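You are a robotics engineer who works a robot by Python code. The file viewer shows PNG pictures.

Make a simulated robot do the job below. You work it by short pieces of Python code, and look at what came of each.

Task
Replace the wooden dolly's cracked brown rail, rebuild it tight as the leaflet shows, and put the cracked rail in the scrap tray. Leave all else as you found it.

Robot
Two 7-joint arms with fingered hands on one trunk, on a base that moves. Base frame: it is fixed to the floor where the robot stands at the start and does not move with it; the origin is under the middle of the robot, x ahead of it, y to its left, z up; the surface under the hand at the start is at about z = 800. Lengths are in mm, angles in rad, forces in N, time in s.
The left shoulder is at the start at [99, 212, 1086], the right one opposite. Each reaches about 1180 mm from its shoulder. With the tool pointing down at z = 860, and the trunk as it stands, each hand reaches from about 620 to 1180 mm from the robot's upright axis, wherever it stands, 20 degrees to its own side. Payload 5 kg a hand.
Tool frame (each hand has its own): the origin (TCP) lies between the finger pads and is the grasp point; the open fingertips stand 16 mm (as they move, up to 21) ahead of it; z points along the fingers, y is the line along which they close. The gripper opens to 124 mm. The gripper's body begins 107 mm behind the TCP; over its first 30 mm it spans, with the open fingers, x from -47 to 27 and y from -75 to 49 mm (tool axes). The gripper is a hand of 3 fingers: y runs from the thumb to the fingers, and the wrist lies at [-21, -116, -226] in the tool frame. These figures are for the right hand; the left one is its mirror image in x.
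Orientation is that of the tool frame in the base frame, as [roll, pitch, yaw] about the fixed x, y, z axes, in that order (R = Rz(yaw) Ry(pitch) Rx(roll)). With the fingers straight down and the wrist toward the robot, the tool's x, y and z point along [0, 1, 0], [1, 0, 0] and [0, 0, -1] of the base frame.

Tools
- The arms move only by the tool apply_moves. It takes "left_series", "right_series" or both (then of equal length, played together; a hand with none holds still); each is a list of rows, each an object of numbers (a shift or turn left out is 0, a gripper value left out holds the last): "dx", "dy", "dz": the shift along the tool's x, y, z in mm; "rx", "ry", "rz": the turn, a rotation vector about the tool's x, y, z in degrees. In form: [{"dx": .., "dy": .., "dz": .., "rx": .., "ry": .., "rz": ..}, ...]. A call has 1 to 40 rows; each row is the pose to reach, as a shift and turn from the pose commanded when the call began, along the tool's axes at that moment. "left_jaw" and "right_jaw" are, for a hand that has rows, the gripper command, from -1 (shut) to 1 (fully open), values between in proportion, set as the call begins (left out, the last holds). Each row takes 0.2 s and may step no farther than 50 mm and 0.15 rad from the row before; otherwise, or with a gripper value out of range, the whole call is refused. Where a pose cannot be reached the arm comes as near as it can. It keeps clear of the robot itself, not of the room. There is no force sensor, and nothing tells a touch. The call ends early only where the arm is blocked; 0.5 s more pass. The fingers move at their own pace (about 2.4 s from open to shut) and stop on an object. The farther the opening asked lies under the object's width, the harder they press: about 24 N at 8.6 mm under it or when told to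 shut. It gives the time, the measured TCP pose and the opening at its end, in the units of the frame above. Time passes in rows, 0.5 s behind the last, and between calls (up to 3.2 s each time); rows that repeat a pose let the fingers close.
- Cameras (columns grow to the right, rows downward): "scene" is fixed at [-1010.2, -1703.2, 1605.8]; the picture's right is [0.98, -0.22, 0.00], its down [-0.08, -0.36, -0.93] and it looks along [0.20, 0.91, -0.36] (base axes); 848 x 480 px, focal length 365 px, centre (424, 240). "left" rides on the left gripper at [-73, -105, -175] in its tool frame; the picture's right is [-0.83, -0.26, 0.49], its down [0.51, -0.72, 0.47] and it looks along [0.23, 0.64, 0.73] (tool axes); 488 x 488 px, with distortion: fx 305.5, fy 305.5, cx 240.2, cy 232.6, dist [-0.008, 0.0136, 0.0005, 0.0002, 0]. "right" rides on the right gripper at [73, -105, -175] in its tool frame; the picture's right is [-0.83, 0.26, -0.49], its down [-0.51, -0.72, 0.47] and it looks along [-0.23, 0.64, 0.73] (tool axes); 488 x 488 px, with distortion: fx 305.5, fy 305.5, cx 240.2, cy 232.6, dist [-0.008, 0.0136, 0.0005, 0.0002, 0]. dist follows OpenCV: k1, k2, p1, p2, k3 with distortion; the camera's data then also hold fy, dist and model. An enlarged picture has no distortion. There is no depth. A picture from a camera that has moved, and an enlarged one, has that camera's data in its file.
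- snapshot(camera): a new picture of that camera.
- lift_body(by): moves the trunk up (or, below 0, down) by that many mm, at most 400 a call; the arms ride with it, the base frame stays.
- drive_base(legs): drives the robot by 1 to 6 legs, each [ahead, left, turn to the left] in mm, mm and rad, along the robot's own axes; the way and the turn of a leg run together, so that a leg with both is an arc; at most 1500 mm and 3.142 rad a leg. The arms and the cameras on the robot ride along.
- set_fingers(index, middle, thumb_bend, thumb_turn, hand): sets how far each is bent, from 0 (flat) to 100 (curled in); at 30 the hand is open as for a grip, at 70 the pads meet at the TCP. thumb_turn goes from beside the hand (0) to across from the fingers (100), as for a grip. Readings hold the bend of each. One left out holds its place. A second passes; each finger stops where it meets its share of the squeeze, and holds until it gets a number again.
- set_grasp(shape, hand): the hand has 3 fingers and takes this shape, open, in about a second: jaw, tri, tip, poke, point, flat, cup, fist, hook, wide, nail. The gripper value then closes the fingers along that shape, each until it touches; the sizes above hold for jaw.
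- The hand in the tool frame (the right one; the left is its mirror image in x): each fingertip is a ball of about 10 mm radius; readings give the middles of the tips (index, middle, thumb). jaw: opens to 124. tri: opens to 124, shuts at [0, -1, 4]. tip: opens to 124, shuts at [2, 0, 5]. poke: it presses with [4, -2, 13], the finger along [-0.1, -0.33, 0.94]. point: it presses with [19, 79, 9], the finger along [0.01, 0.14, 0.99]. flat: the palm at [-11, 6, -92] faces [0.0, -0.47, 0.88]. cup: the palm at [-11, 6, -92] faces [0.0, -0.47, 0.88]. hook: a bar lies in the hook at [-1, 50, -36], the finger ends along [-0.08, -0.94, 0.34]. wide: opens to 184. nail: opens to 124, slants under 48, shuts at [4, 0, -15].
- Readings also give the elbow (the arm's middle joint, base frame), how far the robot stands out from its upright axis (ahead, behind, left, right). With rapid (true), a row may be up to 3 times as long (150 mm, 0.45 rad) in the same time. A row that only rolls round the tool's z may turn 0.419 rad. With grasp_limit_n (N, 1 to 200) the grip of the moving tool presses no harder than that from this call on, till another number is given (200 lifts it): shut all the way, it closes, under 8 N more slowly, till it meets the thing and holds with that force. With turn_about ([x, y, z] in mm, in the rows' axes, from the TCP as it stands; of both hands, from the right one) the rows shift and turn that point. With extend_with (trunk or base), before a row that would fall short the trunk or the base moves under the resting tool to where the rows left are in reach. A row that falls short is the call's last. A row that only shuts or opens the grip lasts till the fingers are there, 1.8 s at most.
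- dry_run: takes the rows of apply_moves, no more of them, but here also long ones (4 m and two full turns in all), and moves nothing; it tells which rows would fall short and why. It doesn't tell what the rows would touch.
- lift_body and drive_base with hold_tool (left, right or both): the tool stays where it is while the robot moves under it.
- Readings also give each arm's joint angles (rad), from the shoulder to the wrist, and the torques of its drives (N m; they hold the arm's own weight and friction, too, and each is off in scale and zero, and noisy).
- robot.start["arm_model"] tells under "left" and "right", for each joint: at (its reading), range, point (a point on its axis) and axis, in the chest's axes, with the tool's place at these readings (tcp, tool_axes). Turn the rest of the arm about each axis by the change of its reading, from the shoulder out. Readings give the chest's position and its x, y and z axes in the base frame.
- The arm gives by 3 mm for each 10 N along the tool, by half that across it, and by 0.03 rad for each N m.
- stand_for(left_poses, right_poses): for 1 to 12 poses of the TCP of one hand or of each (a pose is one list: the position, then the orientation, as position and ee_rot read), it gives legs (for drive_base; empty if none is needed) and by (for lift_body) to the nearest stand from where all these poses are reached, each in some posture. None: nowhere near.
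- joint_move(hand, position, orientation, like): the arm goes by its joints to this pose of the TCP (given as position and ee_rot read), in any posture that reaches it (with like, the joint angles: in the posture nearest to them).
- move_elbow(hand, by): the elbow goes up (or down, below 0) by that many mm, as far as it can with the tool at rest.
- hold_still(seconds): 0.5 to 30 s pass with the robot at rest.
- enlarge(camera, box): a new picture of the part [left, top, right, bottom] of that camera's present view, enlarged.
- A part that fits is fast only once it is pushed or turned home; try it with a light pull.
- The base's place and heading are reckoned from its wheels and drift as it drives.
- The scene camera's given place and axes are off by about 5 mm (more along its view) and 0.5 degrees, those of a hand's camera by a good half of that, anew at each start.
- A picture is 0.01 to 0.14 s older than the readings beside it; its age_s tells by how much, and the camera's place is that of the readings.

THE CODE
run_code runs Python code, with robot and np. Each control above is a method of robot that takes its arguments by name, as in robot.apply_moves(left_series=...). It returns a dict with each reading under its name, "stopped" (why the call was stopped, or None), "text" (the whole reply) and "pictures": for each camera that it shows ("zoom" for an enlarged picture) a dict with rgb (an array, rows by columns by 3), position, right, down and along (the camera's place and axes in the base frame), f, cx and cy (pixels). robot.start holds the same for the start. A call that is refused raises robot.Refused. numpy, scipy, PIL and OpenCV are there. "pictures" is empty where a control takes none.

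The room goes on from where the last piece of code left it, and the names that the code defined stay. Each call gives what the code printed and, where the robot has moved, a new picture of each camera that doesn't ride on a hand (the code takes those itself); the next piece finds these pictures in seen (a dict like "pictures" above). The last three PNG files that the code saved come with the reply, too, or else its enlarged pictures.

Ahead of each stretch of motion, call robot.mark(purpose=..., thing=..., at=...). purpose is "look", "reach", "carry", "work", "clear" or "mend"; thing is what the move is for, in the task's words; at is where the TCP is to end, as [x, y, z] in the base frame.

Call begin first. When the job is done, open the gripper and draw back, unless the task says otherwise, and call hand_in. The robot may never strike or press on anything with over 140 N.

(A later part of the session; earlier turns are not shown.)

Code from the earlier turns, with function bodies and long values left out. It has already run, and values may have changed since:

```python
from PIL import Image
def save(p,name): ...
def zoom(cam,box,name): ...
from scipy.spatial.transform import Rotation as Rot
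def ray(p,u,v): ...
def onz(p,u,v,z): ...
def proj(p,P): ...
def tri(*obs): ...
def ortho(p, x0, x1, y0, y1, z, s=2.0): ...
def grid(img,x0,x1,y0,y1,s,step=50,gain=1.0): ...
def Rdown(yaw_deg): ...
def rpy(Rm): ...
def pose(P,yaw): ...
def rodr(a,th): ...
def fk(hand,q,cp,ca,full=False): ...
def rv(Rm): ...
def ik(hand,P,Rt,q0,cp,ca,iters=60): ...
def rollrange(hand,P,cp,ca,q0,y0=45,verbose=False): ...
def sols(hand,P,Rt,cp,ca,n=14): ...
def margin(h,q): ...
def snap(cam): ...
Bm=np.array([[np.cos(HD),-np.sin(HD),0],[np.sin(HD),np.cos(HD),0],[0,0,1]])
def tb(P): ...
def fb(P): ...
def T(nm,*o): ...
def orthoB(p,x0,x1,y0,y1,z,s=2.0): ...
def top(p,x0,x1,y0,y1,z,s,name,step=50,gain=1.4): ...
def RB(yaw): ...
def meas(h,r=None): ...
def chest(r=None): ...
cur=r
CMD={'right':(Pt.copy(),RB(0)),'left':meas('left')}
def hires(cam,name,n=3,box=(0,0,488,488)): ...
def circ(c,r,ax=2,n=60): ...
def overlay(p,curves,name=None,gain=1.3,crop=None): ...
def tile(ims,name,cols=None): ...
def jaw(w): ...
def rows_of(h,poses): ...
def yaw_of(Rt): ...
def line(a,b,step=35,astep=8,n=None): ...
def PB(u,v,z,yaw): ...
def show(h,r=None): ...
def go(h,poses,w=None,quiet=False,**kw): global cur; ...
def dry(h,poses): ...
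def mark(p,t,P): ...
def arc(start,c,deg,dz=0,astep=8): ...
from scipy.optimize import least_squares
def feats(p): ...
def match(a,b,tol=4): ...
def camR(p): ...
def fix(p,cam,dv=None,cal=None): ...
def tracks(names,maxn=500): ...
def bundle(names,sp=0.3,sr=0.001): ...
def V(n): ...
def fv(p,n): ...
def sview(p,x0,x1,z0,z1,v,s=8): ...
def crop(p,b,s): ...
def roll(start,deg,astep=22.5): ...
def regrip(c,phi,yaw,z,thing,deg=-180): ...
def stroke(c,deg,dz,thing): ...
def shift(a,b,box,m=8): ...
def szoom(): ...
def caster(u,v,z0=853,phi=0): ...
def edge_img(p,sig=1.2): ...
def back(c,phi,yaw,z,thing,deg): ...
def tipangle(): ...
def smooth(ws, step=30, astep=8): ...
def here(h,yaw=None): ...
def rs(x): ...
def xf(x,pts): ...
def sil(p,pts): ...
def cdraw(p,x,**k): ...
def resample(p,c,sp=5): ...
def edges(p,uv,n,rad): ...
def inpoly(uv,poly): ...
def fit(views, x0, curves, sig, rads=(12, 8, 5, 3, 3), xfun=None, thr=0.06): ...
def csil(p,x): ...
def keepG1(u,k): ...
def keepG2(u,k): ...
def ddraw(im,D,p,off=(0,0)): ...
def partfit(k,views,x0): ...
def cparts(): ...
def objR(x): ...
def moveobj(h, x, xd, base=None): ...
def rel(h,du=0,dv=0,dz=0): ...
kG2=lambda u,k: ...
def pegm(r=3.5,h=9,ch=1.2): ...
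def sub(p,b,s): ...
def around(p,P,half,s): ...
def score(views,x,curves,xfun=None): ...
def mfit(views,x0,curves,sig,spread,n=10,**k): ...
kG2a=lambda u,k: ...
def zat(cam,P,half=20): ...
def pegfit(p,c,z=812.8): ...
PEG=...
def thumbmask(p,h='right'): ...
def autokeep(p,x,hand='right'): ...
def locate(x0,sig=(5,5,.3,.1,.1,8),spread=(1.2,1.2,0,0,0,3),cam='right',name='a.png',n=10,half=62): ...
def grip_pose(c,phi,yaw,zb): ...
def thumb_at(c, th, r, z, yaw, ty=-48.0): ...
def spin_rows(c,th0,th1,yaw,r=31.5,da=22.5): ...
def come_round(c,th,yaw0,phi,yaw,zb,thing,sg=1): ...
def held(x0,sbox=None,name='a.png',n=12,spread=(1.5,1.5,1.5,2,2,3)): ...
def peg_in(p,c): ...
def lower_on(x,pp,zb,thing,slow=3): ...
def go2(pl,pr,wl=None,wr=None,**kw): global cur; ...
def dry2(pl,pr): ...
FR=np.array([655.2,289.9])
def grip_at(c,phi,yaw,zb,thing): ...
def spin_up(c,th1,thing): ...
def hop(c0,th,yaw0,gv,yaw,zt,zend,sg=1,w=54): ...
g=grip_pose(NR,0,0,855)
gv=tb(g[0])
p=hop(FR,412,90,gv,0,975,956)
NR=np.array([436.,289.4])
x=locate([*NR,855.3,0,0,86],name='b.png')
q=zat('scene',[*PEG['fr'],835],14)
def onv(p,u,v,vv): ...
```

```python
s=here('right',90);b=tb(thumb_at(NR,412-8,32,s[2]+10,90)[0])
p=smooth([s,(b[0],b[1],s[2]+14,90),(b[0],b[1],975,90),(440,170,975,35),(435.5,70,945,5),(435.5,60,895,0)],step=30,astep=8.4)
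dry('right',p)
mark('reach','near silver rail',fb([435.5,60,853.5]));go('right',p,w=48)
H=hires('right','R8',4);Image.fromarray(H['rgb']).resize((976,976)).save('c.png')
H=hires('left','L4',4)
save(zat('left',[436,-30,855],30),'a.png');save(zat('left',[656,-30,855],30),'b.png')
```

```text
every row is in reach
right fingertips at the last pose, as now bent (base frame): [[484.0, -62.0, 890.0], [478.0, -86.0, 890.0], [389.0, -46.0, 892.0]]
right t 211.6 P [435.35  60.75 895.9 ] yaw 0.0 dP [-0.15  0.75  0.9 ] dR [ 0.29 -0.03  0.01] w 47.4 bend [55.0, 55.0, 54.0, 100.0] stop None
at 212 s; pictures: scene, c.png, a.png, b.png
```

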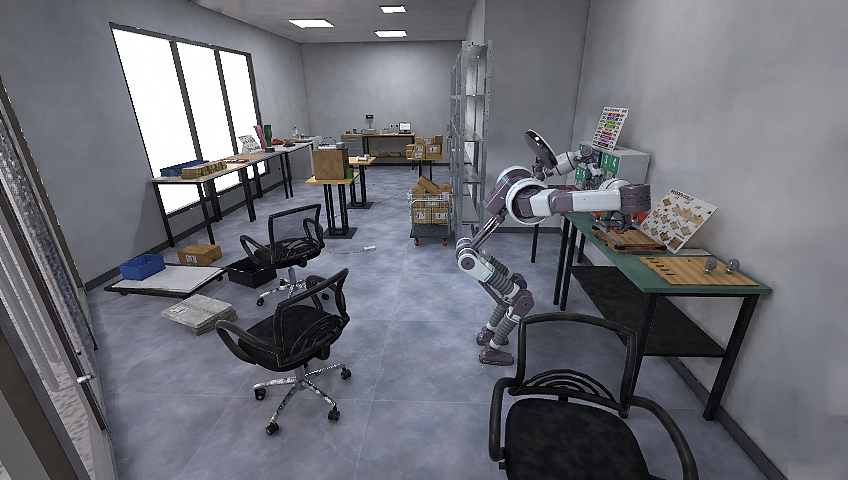

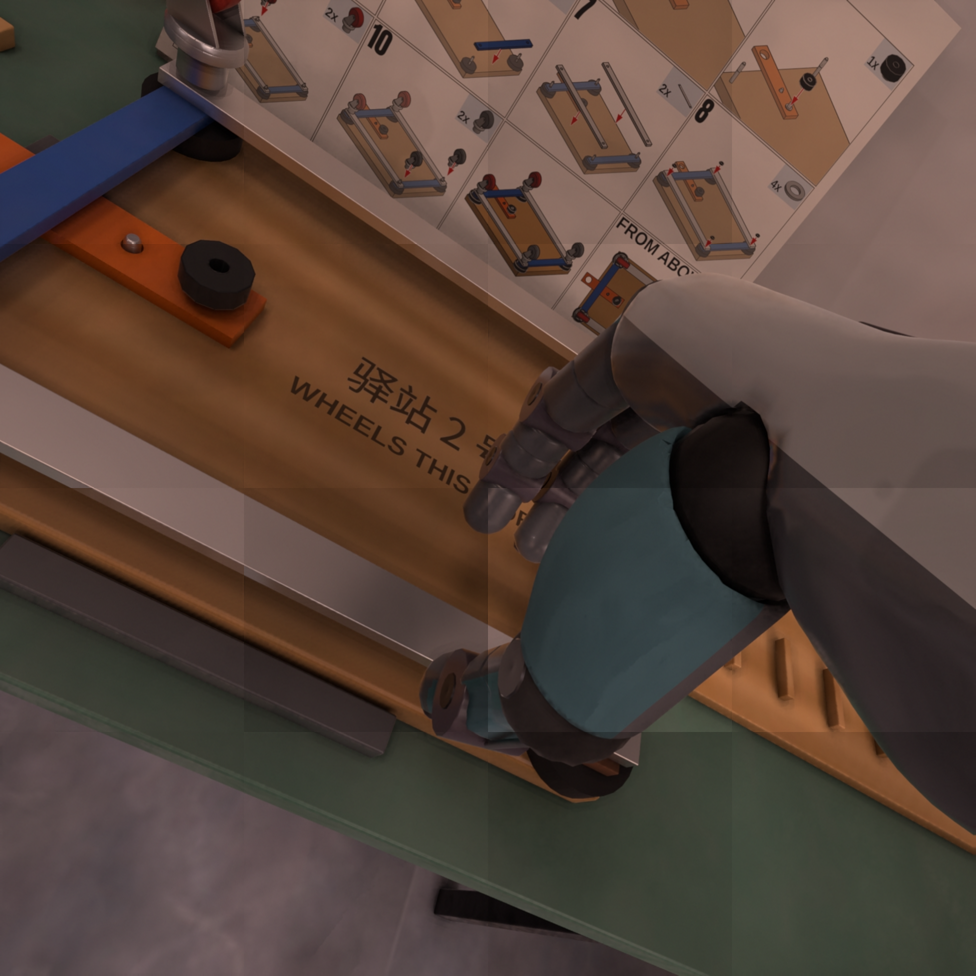

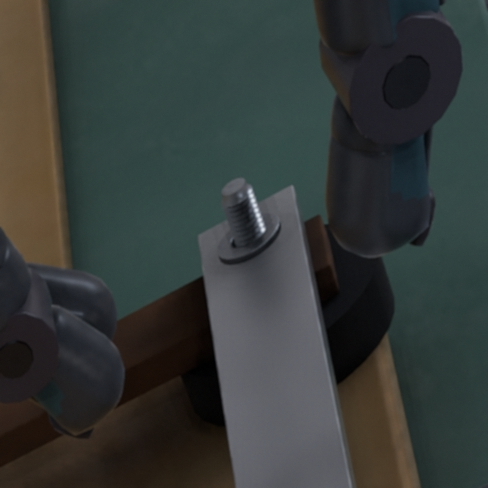

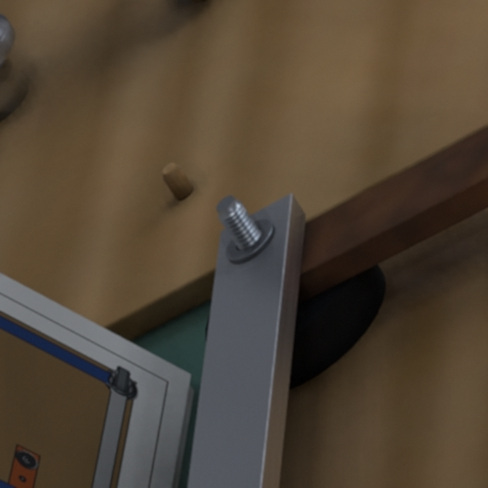

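```python
names=['R2','L2','R3','R4','R5','R7','R8','L3','L4']
tr,X=bundle(names,sp=0.7,sr=0.0015)
Xb=X@Bm;m=(Xb[:,0]<640)&(Xb[:,0]>450)&(Xb[:,2]<835)&(Xb[:,1]<180);print('deck z',np.median(Xb[m,2]),m.sum())
R7=V('R7');R8=V('R8');L4=V('L4');L3=V('L3')
SN=fv(zat('left',[436,-30,855],30),'L4');SF=fv(zat('left',[656,-30,855],30),'L4')
q7=around(R7,[656,-30,855],60,4);qs=zat('scene',[436,-30,855],8);qf=zat('scene',[656,-30,855],8)
tile([overlay(q7,[]),overlay(qs,[]),overlay(SF,[]),overlay(qf,[])],'a.png',2)
top(R8,380,700,-70,330,853,2.5,'b.png',step=20)
```

```text
tracks 793 median px 0.27
R [-0.11  0.55  0.3   0.06 -0.01 -0.22] +- [0.83 0.82 1.11 0.07 0.07 0.07]
L [-2.2  -1.2   1.49  0.09  0.16  0.04] +- [0.95 0.97 1.18 0.07 0.07 0.08]
R2 [-0.12 -0.82 -0.36 -0.06  0.07  0.03] 523
L2 [ 0.35  0.01 -0.62 -0.07  0.04  0.02] 542
R3 [-0.19  0.71  0.07 -0.08  0.09 -0.06] 469
R4 [ 0.01 -0.2  -0.74  0.    0.09 -0.01] 141
R5 [-0.29  0.03 -0.09  0.03 -0.01 -0.01] 24
R7 [-0.24  0.15  0.06  0.01 -0.02  0.02] 189
R8 [ 0.39  0.05  0.99  0.07 -0.18  0.06] 387
L3 [-0.32  0.19  0.41  0.03 -0.   -0.03] 117
L4 [ 0.41 -0.13  0.28 -0.03 -0.05 -0.02] 181
deck z 824.0309219385799 134
at 212 s; pictures: a.png, b.png
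```

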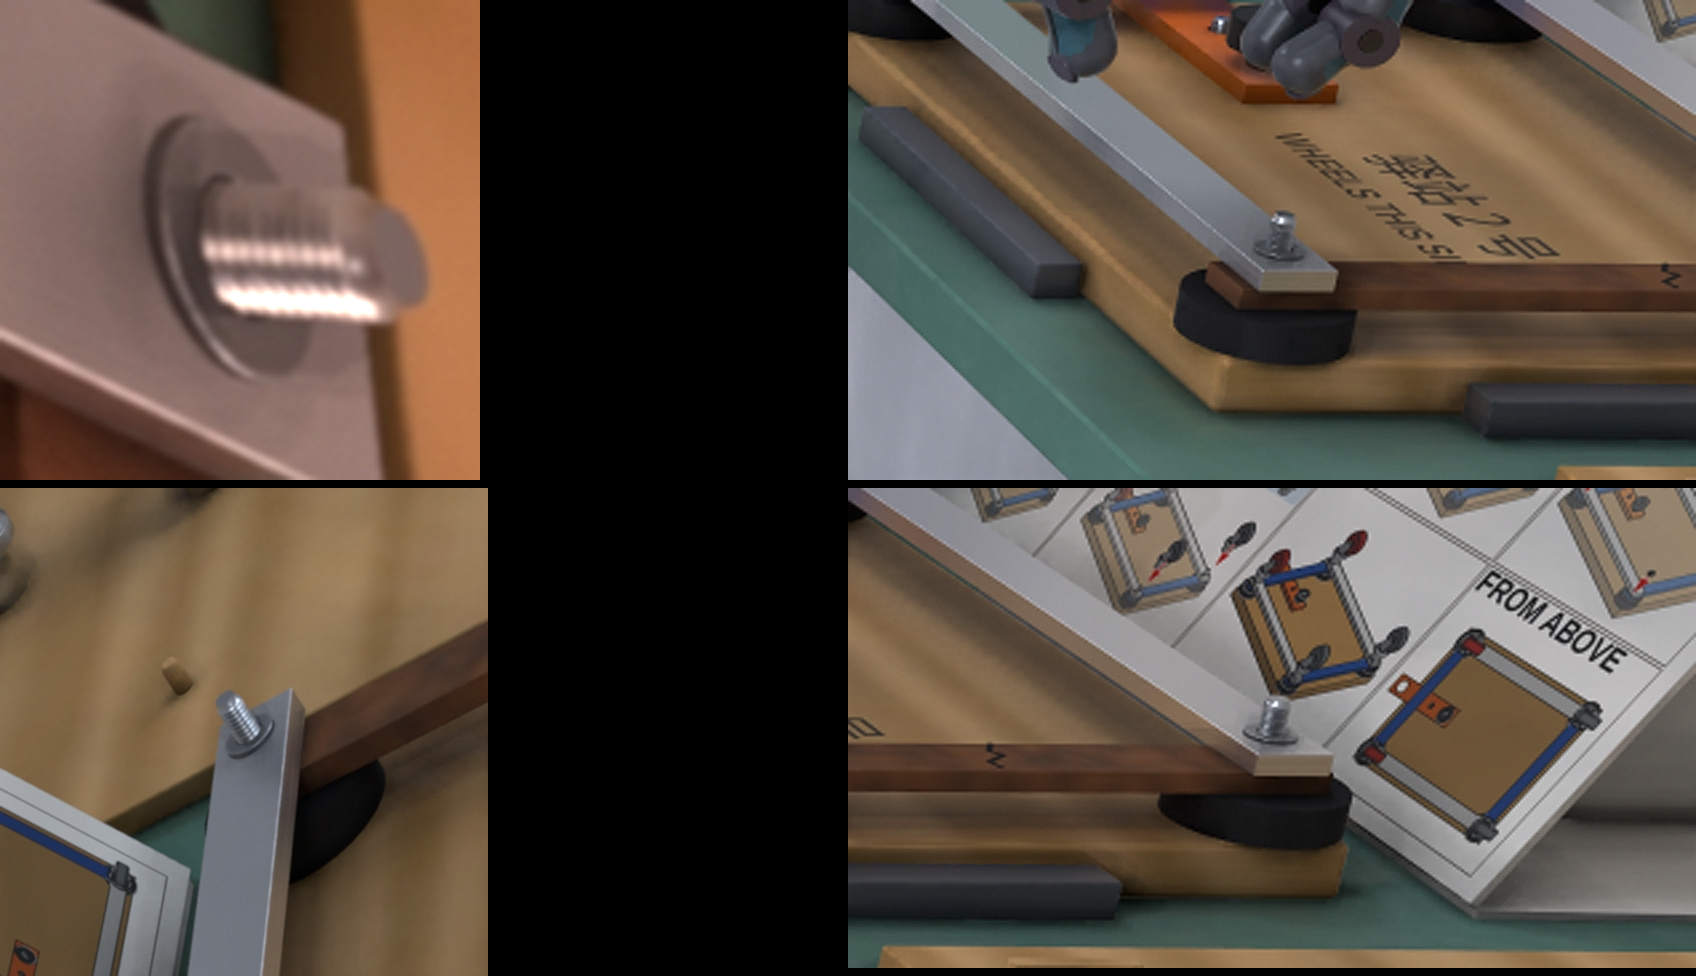

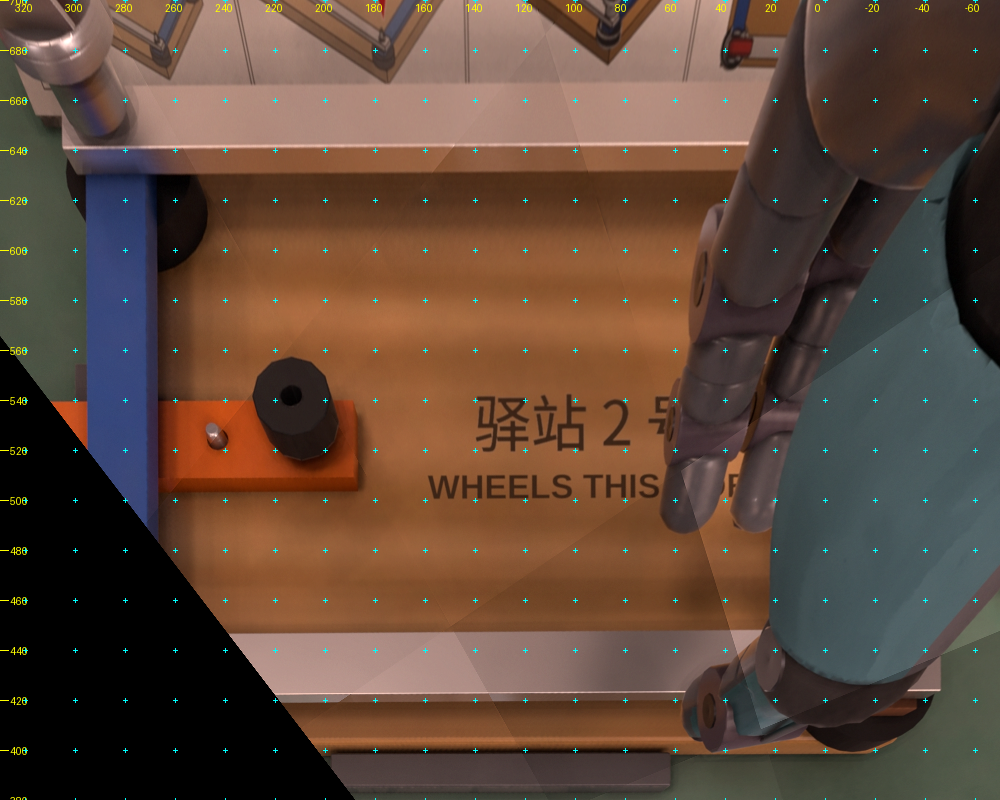

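```python
T('far stud top',(q7,402,257),(SF,226,205),(qf,428,212))
T('far rail corner',(q7,385,482),(SF,292,194),(qf,408,270))
T('near stud top',(SN,234,186),(qs,436,214))
def onu(p,u,v,uu):
    o,d=ray(p,u,v);o=tb(o);d=tb(d);return o+d*(uu-o[0])/d[0]
for nm,uv in [('silver top',(412,272)),('silver bot',(411,291)),('brown top',(470,288)),('brown bot',(470,309))]: print(nm,onv(qs,*uv,-46 if 'silver' in nm else -43))
print('far',onv(qf,408,270,-46),onv(qf,406,286,-46))
g=PB(435.7,60,853.2,0)
mark('reach','near silver rail',g[0])
go('right',line(CMD['right'],g,step=12),w=44)
go('right',[g],w=0);print(cur['right_fingertips'])
save(zat('scene',[436,20,855],10),'a.png');save(zat('left',[436,10,855],45),'b.png');zoom('right',[130,200,330,400],'c.png');
```

```text
far stud top [655.14 -31.33 866.4 ] [0.8, 0.7, 1.0]
far rail corner [644.03 -47.48 852.13] [2.0, 1.3, 1.6]
near stud top [434.99 -35.36 866.65] [0.4, 0.4]
silver top [426.02 -46.   850.  ]
silver bot [426.95 -46.   843.1 ]
brown top [447.5  -43.   843.22]
brown bot [448.92 -43.   835.58]
far [643.53 -46.   850.71] [644.16 -46.   844.93]
right t 212.7 P [435.29  60.22 853.1 ] yaw -0.0 dP [-0.41  0.22 -0.1 ] dR [ 0.06 -0.15 -0.05] w 44.1 bend [56.0, 56.0, 56.0, 100.0] stop None
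right t 214.2 P [435.08  59.85 853.2 ] yaw -0.0 dP [-0.62 -0.15  0.  ] dR [ 0.06 -0.26 -0.05] w 21.7 bend [64.0, 64.0, 63.0, 100.0] stop None
[[8.2, 18.7, 4.6], [-16.1, 18.7, 5.3], [-0.3, -21.2, 2.6]]
at 214 s; pictures: scene, a.png, b.png, c.png
```

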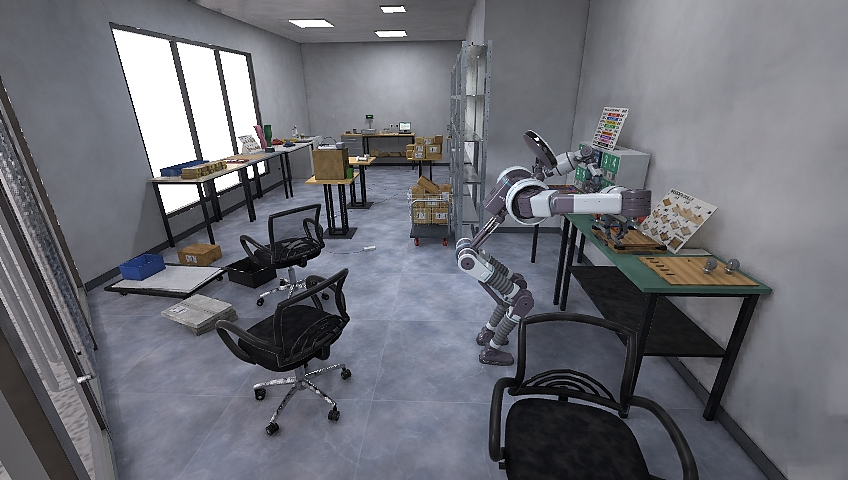

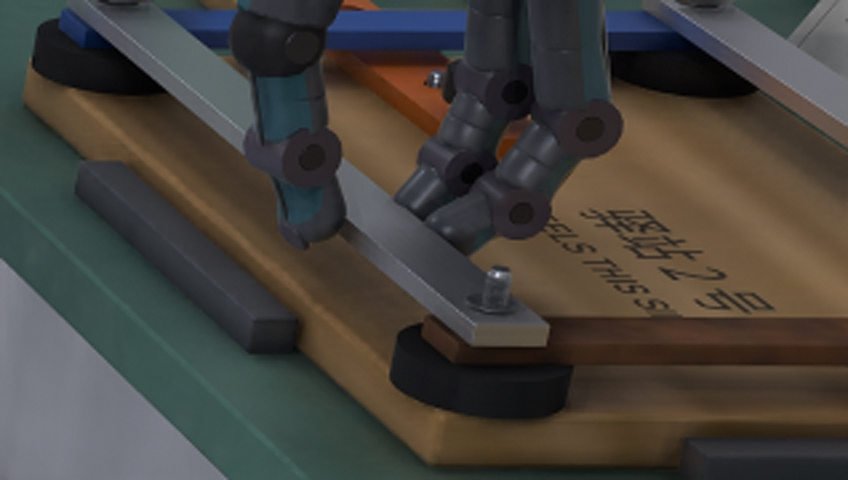

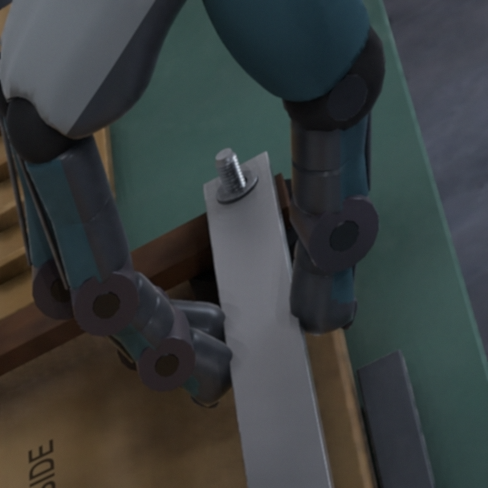

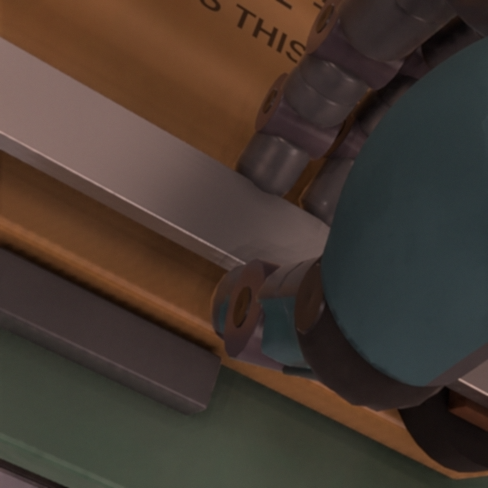

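```python
def railpose(g,piv,lift,swing):
    # g: hand pose with the rail at home; lift and swing (toward +u) in mm at the free stud
    pv=piv[1]+(12 if lift>=0 else -12);al=-np.arctan(lift/(pv+31));c=fb([piv[0],pv,846.5])
    Q=Bm@Rot.from_euler('x',al).as_matrix()@Bm.T;P=c+Q@(g[0]-c);Rt=Q@g[1]
    c=fb([piv[0],piv[1],0]);Q=Rot.from_euler('z',np.arcsin(swing/320)).as_matrix()
    return (c+Q@(P-c),Q@Rt)
gN=CMD['right']
p=[railpose(gN,NR,l,0) for l in(2,5,8,11,14,17,20,23)]
mark('work','near silver rail',p[-1][0]);go('right',p);print(cur['right_fingertips'])
save(zat('scene',[436,20,855],10),'a.png');save(zat('left',[436,-10,865],35),'b.png');save(zat('left',[436,290,865],60),'c.png')
```

```text
right t 216.2 P [437.48  61.33 870.  ] yaw 0.2 dP [1.78 0.3  0.15] dR [0.   0.09 0.23] w 19.5 bend [64.0, 64.0, 63.0, 100.0] stop None
[[7.8, 18.3, 5.3], [-14.3, 18.6, 4.6], [-0.3, -21.2, 2.6]]
at 216 s; pictures: scene, a.png, b.png, c.png
```

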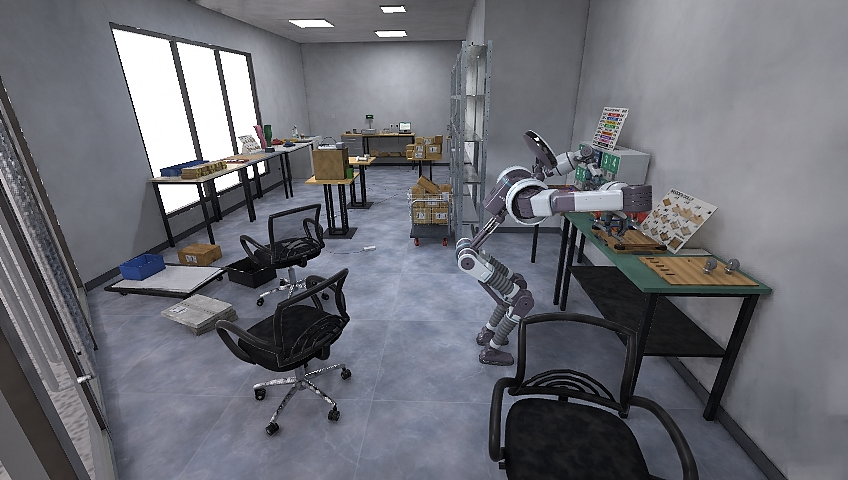

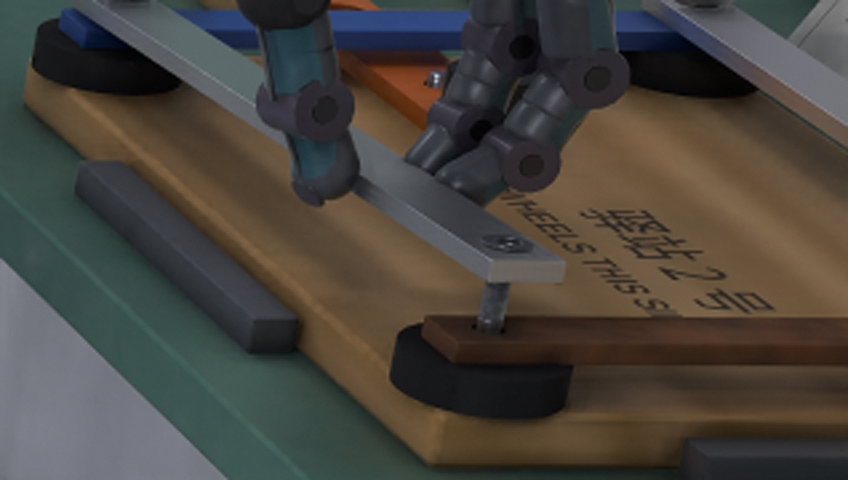

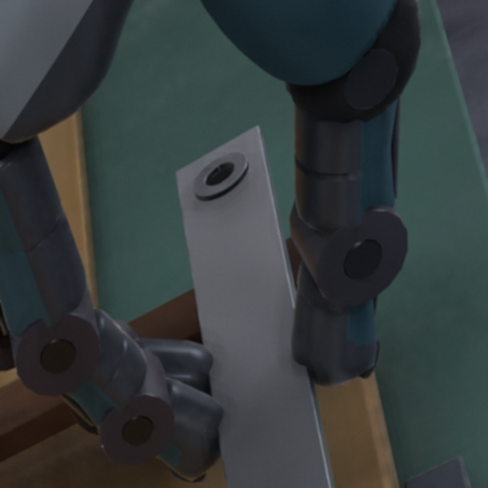

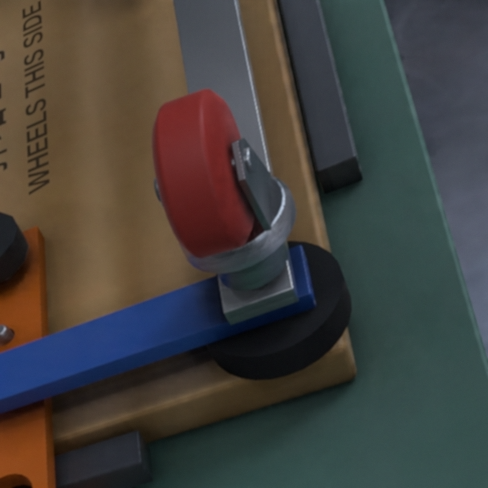

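```python
p=[railpose(gN,NR,l,s) for l,s in[(25,0),(25.5,-3),(25.5,-8),(25,-14),(22,-20),(17,-26),(11,-30),(6,-32),(2,-32.5)]]
mark('carry','near silver rail',railpose(gN,NR,-8,-32.5)[0]);go('right',p);print(cur['right_fingertips'])
qs=zat('scene',[420,-20,850],8);ql=zat('left',[420,-20,850],35)
def box(u0,u1,v0,v1,z): return np.array([[u0,v0,z],[u1,v0,z],[u1,v1,z],[u0,v1,z],[u0,v0,z]])
overlay(qs,[],'a.png');overlay(ql,[],'b.png');zoom('right',[280,300,440,460],'c.png');
```

```text
right t 218.4 P [412.24  62.6  854.1 ] yaw -5.7 dP [-0.17  1.34 -0.55] dR [-0.22  0.11  0.17] w 19.7 bend [64.0, 64.0, 63.0, 100.0] stop None
[[7.8, 18.3, 5.3], [-14.3, 18.6, 4.6], [-0.3, -21.2, 2.6]]
at 218 s; pictures: scene, a.png, b.png, c.png
```

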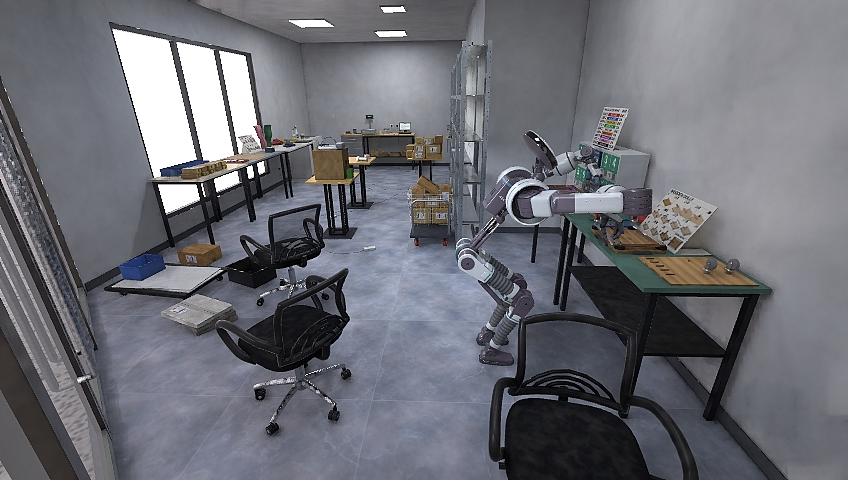

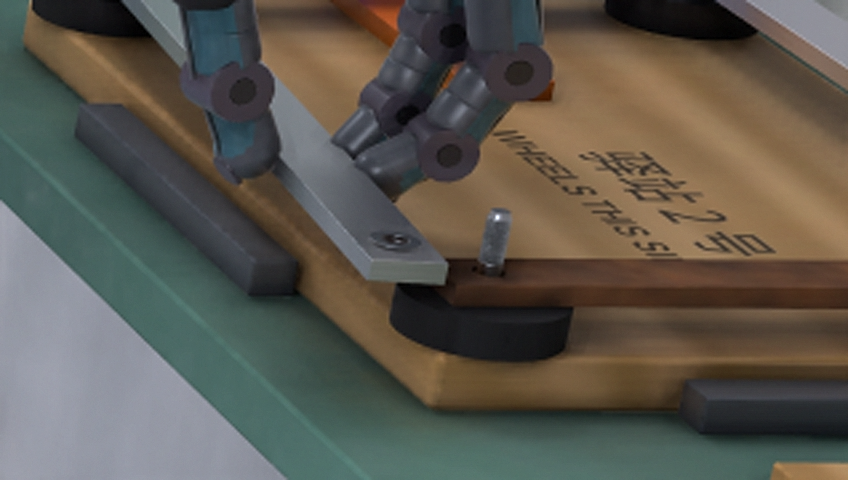

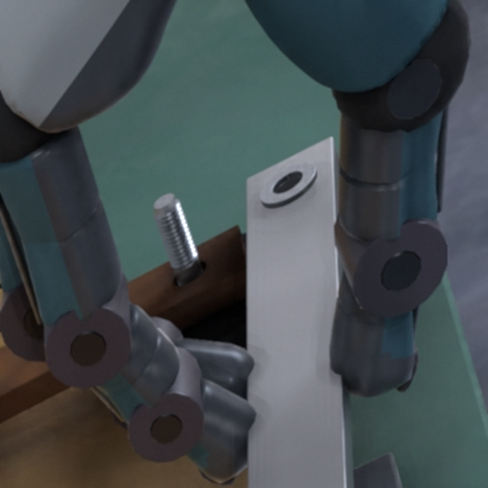

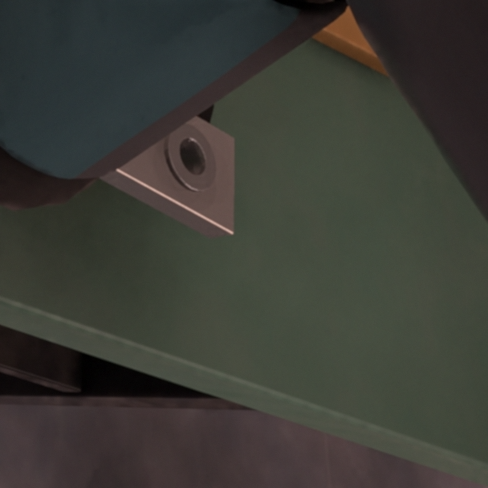

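```python
print('stud top',tb(onz(ql,165,201,866.4)),'hole',tb(onz(ql,190,273,846.5)),'brown corner',tb(onz(ql,238,226,846.5)))
print('silver inner',tb(onz(ql,247,179,854)),tb(onz(ql,247,300,853.9)),'outer',tb(onz(ql,332,137,854)),'washer',tb(onz(ql,288,183,855.5)))
print('scene: silver inner corner',onv(qs,448,263,-46),'brown corner',onv(qs,458,290,-43),'stud',onv(qs,499,211,-31),'bumper',onv(qs,390,300,-25),onv(qs,572,315,-37))
```

```text
stud top [436.72 -30.05 866.4 ] hole [436.5  -26.07 846.5 ] brown corner [421.12 -37.3  846.5 ]
silver inner [415.38 -44.13 854.  ] [421.47  16.08 853.9 ] outer [391.02 -42.23 854.  ] washer [404.77 -27.72 855.5 ]
scene: silver inner corner [416.53 -46.   851.98] brown corner [423.05 -43.   841.  ] stud [437.22 -31.   865.03] bumper [410.23 -25.   829.65] [465.07 -37.   829.92]
at 218 s; pictures: none, as the robot has not moved
```

```python
p=[railpose(gN,NR,l,-32.3) for l in(-1,-4,-6.5,-8.3)]
mark('carry','near silver rail',p[-1][0]);go('right',p)
restN=CMD['right']
s=here('right',0)
mark('clear','near silver rail',rel('right',0,0,40)[0])
go('right',[restN,restN]+line(restN,rel('right',0,0,22),step=8),w=42)
save(zat('scene',[420,-20,850],8),'a.png')
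s=here('right',0)
p=smooth([s,(s[0]+5,s[1],905,-4),(620,90,910,0),(655,90,900,0),(655,90,885,0)],step=30)
mark('reach','far silver rail',fb([655,90,853]));go('right',p)
Rq=fix(hires('right','R9',3),'right');top(Rq,580,760,-70,330,852.5,2.5,'b.png',step=20)
save(zat('scene',[690,60,860],12),'c.png')
```

```text
right t 219.4 P [412.78  62.12 847.3 ] yaw -5.8 dP [ 0.25  1.02 -0.05] dR [-0.06 -0.03 -0.04] w 19.7 bend [65.0, 64.0, 63.0, 100.0] stop None
right t 221.9 P [412.7   60.55 868.7 ] yaw -5.8 dP [ 0.16 -0.56 -0.65] dR [-0.06 -0.03 -0.04] w 41.4 bend [56.0, 57.0, 57.0, 100.0] stop None
right t 224.4 P [653.79  88.17 886.2 ] yaw -0.1 dP [-1.21 -1.83  1.2 ] dR [-0.17  0.09 -0.1 ] w 42.0 bend [57.0, 57.0, 57.0, 100.0] stop None
at 224 s; pictures: scene, a.png, b.png, c.png
```

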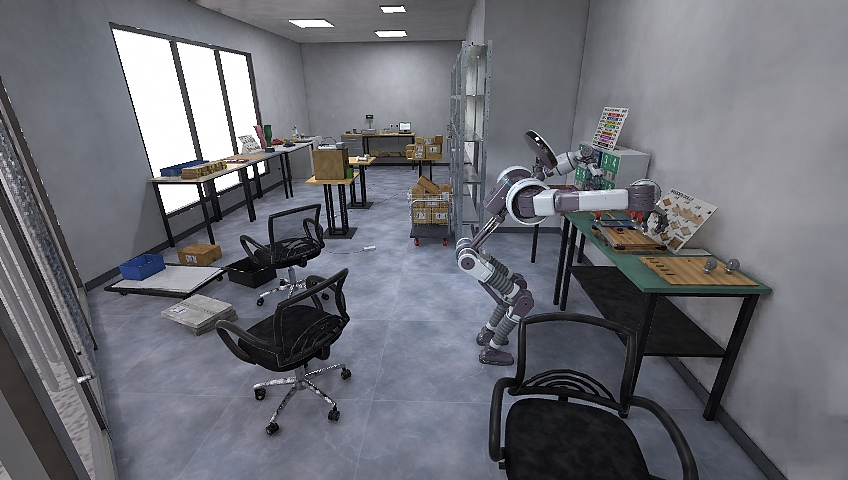

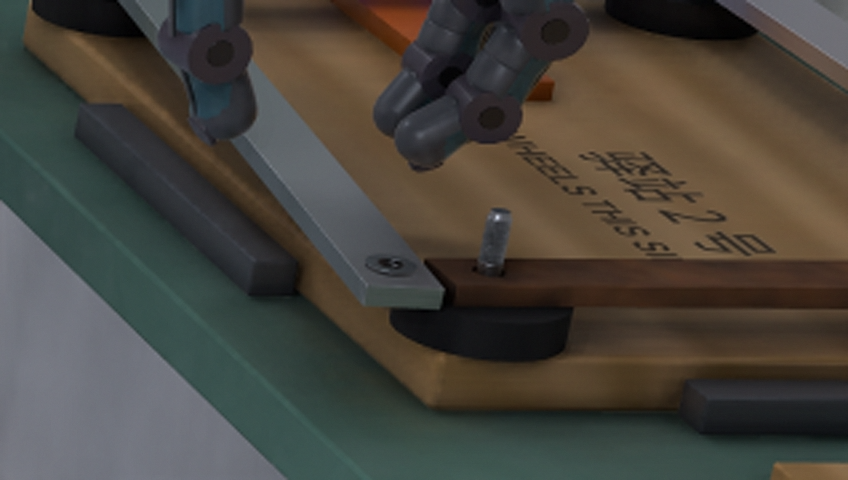

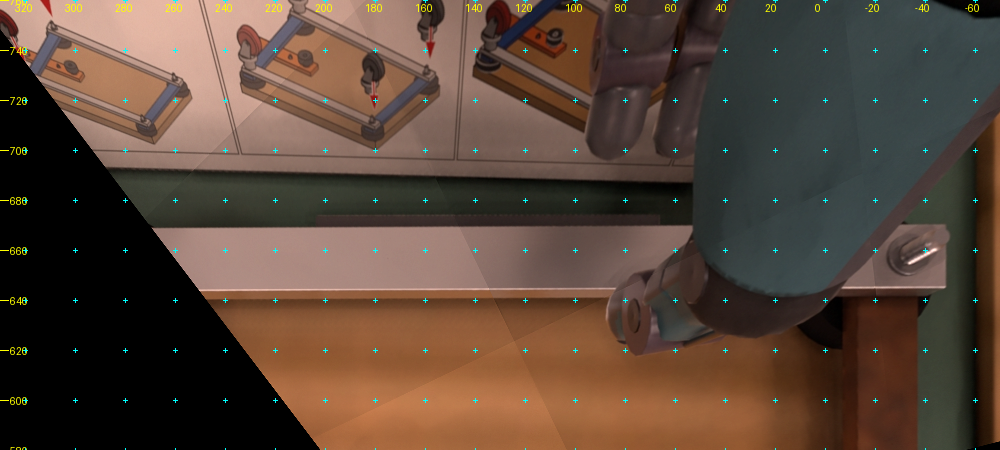

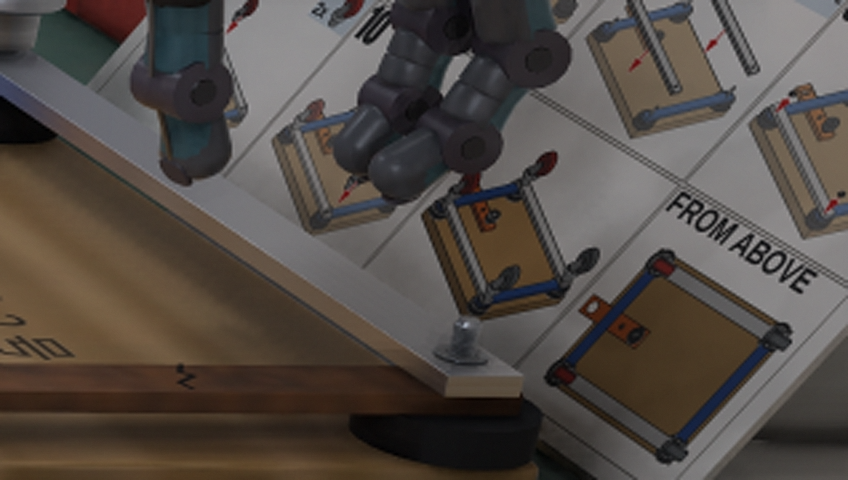

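```python
Xb=X@Bm;m=(Xb[:,0]>710)&(Xb[:,2]>815)&(Xb[:,1]>-60)&(Xb[:,1]<340)
A_=np.c_[np.ones(m.sum()),Xb[m,1],Xb[m,2]-802];LP=least_squares(lambda c:A_@c-Xb[m,0],[715,0,.55],loss='cauchy',f_scale=.7).x;print(LP,np.median(np.abs(A_@LP-Xb[m,0])))
print('room at rest',(LP@[1,90,848-802]-676.5)/np.hypot(1,LP[2]))
g=PB(656.2,90,853,0)
mark('reach','far silver rail',g[0])
go('right',line(CMD['right'],g,step=11),quiet=True)
go('right',[g],w=0);print(cur['right_fingertips'])
gF=CMD['right']
if 17<cur['right_gripper_width']<26:
    p=[railpose(gF,FR,l,0) for l in(2,5,8,11,14,17,20,23,25)]
    mark('work','far silver rail',p[-1][0]);go('right',p);print(cur['right_fingertips'])
save(zat('scene',[670,10,860],10),'a.png');save(zat('left',[656,-10,865],35),'b.png');zoom('right',[300,310,440,450],'c.png');
```

```text
[709.94   0.03   0.58] 0.3501910676102966
room at rest 54.102425815772534
right t 227.0 P [654.76  89.17 854.5 ] yaw -0.1 dP [-1.44 -0.83  1.5 ] dR [-0.11 -0.09 -0.1 ] w 20.5 bend [65.0, 65.0, 63.0, 100.0] stop None
[[9.6, 18.0, 4.7], [-15.7, 19.5, 4.1], [1.6, -20.6, 3.2]]
right t 229.3 P [654.87  91.79 867.7 ] yaw 0.1 dP [-1.33  0.71 -1.15] dR [-0.12 -0.03  0.07] w 18.9 bend [64.0, 64.0, 63.0, 100.0] stop None
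[[7.3, 18.4, 5.7], [-15.7, 19.5, 4.1], [-0.2, -21.0, 3.0]]
at 229 s; pictures: scene, a.png, b.png, c.png
```

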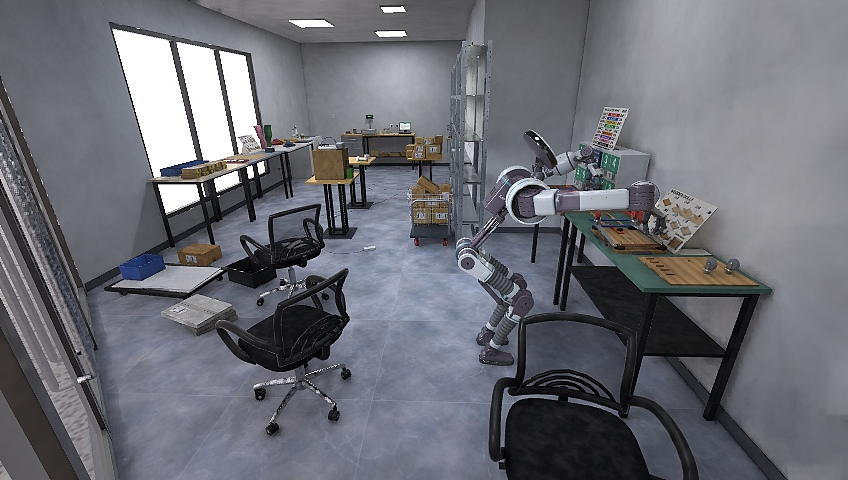

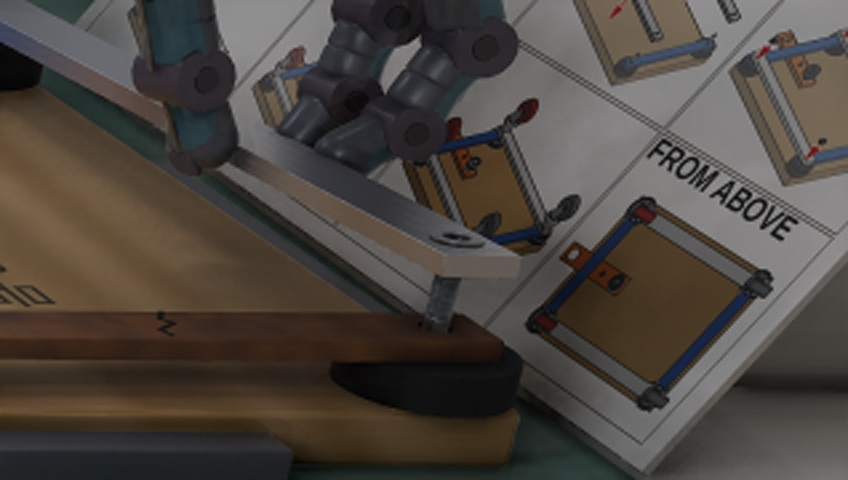

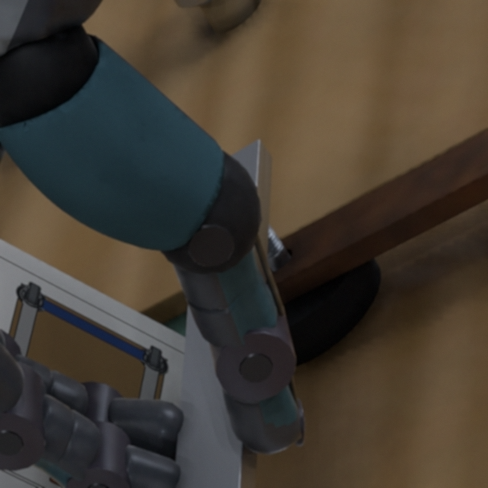

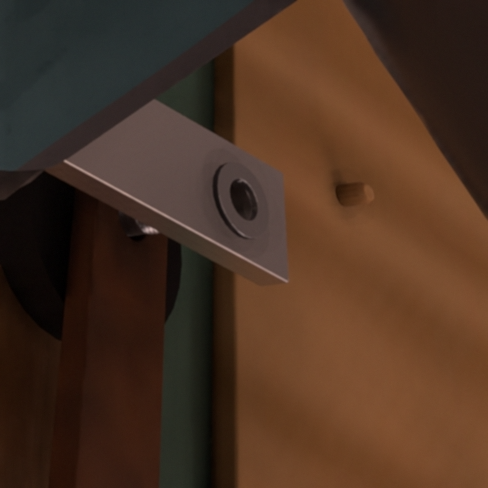

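```python
q=zat('scene',[670,10,860],10);print('end bottom',onv(q,443,277,-46.5),'brown top',onv(q,400,341,-43))
p=[railpose(gF,FR,l,s) for l,s in[(27,0),(27.5,3),(27.5,8),(27,14),(24,20),(18,26),(12,30),(7,32),(3,32.5)]]
mark('carry','far silver rail',railpose(gF,FR,-8,32.5)[0]);go('right',p);print(cur['right_fingertips'])
qs=zat('scene',[680,-20,850],8);qr=zat('right',[675,-31,850],50)
overlay(qs,[],'a.png');overlay(qr,[],'b.png',gain=1.8);top(qr,630,720,-70,20,846.5,6,'c.png',step=10,gain=2)
```

```text
end bottom [644.38 -46.5  868.54] brown top [637.81 -43.   843.96]
right t 231.5 P [676.25  91.75 853.9 ] yaw 5.9 dP [-0.25  0.55 -1.01] dR [0.22 0.11 0.03] w 19.1 bend [65.0, 64.0, 63.0, 100.0] stop None
[[9.0, 18.6, 4.5], [-14.7, 19.0, 3.2], [-0.2, -21.0, 3.0]]
at 231 s; pictures: scene, a.png, b.png, c.png
```

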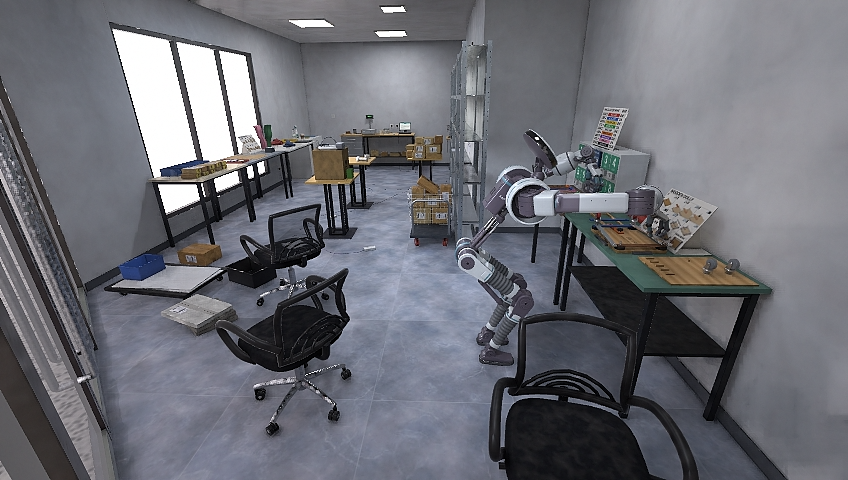

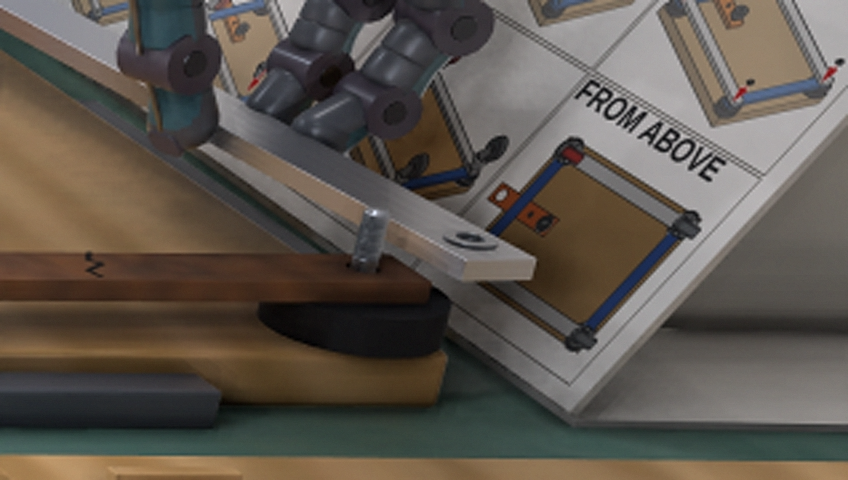

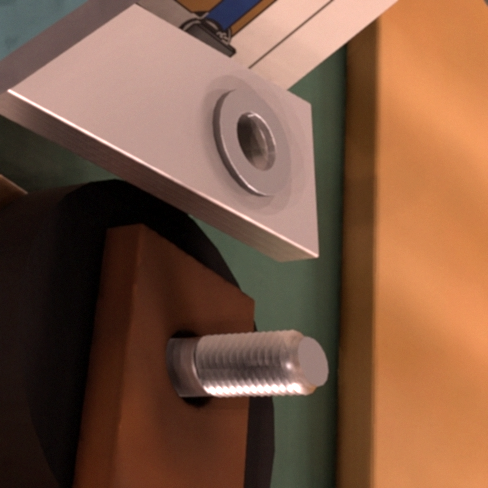

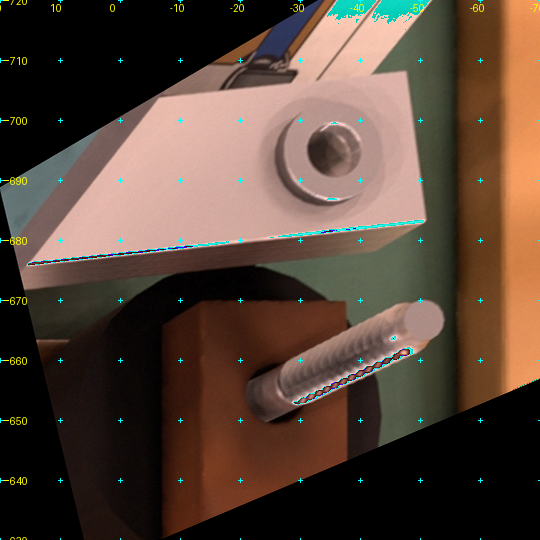

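```python
p=[railpose(gF,FR,l,s) for l,s in[(0,31.6),(-3,31.3),(-5.5,31.3),(-7.5,31.3)]]
mark('carry','far silver rail',p[-1][0]);go('right',p)
restF=CMD['right']
mark('clear','far silver rail',rel('right',0,0,40)[0])
go('right',[restF,restF]+line(restF,rel('right',-2,0,26),step=9),w=38)
save(zat('scene',[680,-20,850],8),'a.png')
s=here('right',0)
pr=smooth([s,(s[0]-10,s[1],915,8),(620,-20,965,25),(560,-270,975,75)],step=35)
sl=here('left',-70)
pl=smooth([sl,(520,330,1010,-80),(546,100,990,-90),(546,-31,935,-90),(546,-31,895,-90)],step=35)
pl=[CMD['left']]*2+pl
gl=PB(546,-31,847,-90)
print(len(pl),len(pr));dry2(pl+line(pl[-1],gl),pr)
```

```text
right t 232.7 P [676.63  90.71 848.2 ] yaw 5.6 dP [ 0.88 -0.24 -0.24] dR [-0.05 -0.21  0.01] w 19.1 bend [65.0, 64.0, 63.0, 100.0] stop None
right t 235.2 P [673.85  91.4  874.7 ] yaw 5.7 dP [0.09 0.45 0.26] dR [-0.01 -0.09  0.13] w 38.7 bend [57.0, 58.0, 57.0, 100.0] stop None
21 13
every row is in reach
left fingertips at the last pose, as now bent (base frame): [[500.0, -207.0, 841.0], [523.0, -212.0, 841.0], [527.0, -141.0, 843.0]]
right fingertips at the last pose, as now bent (base frame): [[475.0, -379.0, 970.0], [495.0, -392.0, 970.0], [453.0, -435.0, 972.0]]
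at 235 s; pictures: scene, a.png
```

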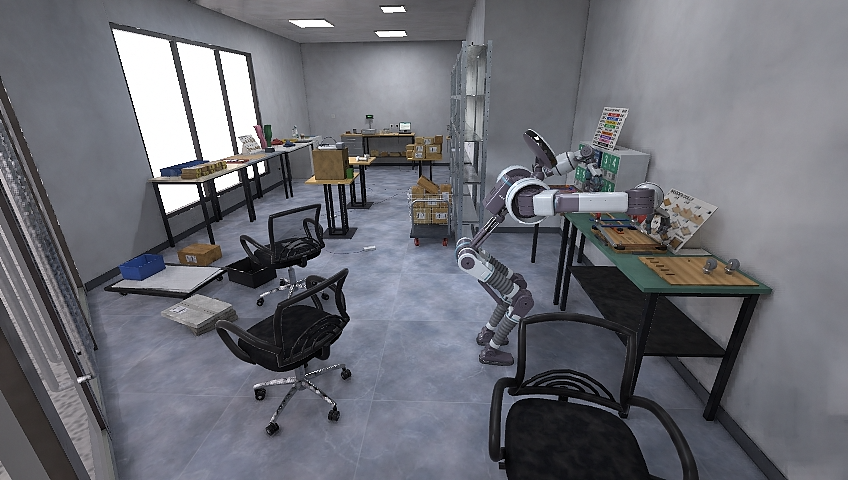

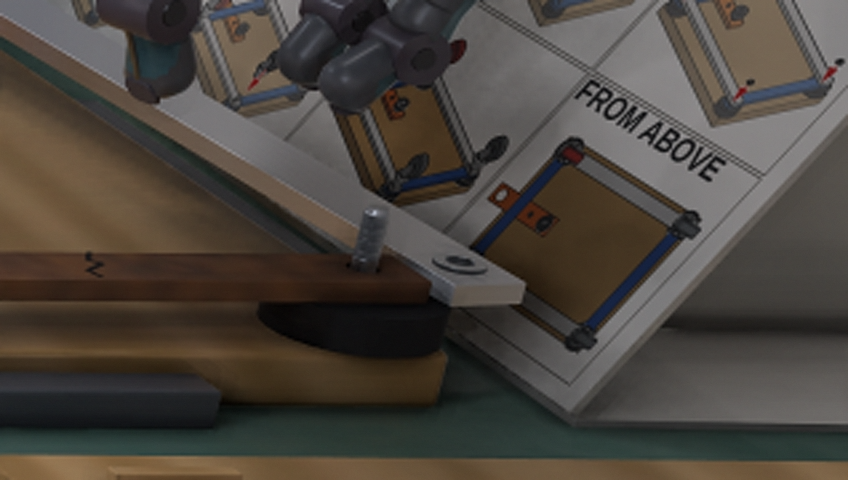

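```python
def campose(h,pose):
    p=fix(snap(h),h) if h not in CAMT else None
    if p is not None:
        P,Rt=meas(h);CAMT[h]=(Rt.T@(p['position']-P),Rt.T@camR(p),p)
    t,Rc,p=CAMT[h];q={k:v for k,v in p.items() if k!='rgb'};Rw=pose[1]@Rc
    q.update(position=pose[0]+pose[1]@t,right=Rw[:,0],down=Rw[:,1],along=Rw[:,2]);return q
CAMT={}
for c in[(560,-270,975,75),(560,-250,960,60),(560,-230,940,45),(540,-220,940,35),(560,-220,950,30),(590,-230,950,50),(520,-200,950,20)]:
    q=campose('right',PB(*c));print(c,proj(q,np.array([[436,-31,860],[655,-31,860],[546,-31,860]])@Bm.T).round().tolist(),tb(q['position']).round())
print(proj(campose('left',PB(546,-31,880,-90)),np.array([[436,-31,875],[655,-31,875],[436,-31,866],[655,-31,866]])@Bm.T).round())
save(snap('right'),'a.png')
```

```text
(560, -270, 975, 75) [[117.0, 120.0], [264.0, 184.0], [198.0, 155.0]] [ 463. -353. 1148.]
(560, -250, 960, 60) [[52.0, 122.0], [234.0, 164.0], [158.0, 146.0]] [ 445. -305. 1133.]
(560, -230, 940, 45) [[-21.0, 140.0], [205.0, 147.0], [117.0, 144.0]] [ 435. -253. 1113.]
(540, -220, 940, 35) [[-34.0, 172.0], [193.0, 142.0], [107.0, 153.0]] [ 413. -221. 1113.]
(560, -220, 950, 30) [[-93.0, 202.0], [162.0, 146.0], [69.0, 167.0]] [ 433. -210. 1123.]
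(590, -230, 950, 50) [[-41.0, 136.0], [195.0, 156.0], [102.0, 148.0]] [ 467. -264. 1123.]
(520, -200, 950, 20) [[-45.0, 238.0], [168.0, 144.0], [89.0, 179.0]] [ 397. -168. 1123.]
[[393. 219.]
 [130. 364.]
 [395. 226.]
 [139. 366.]]
at 235 s; pictures: a.png
```

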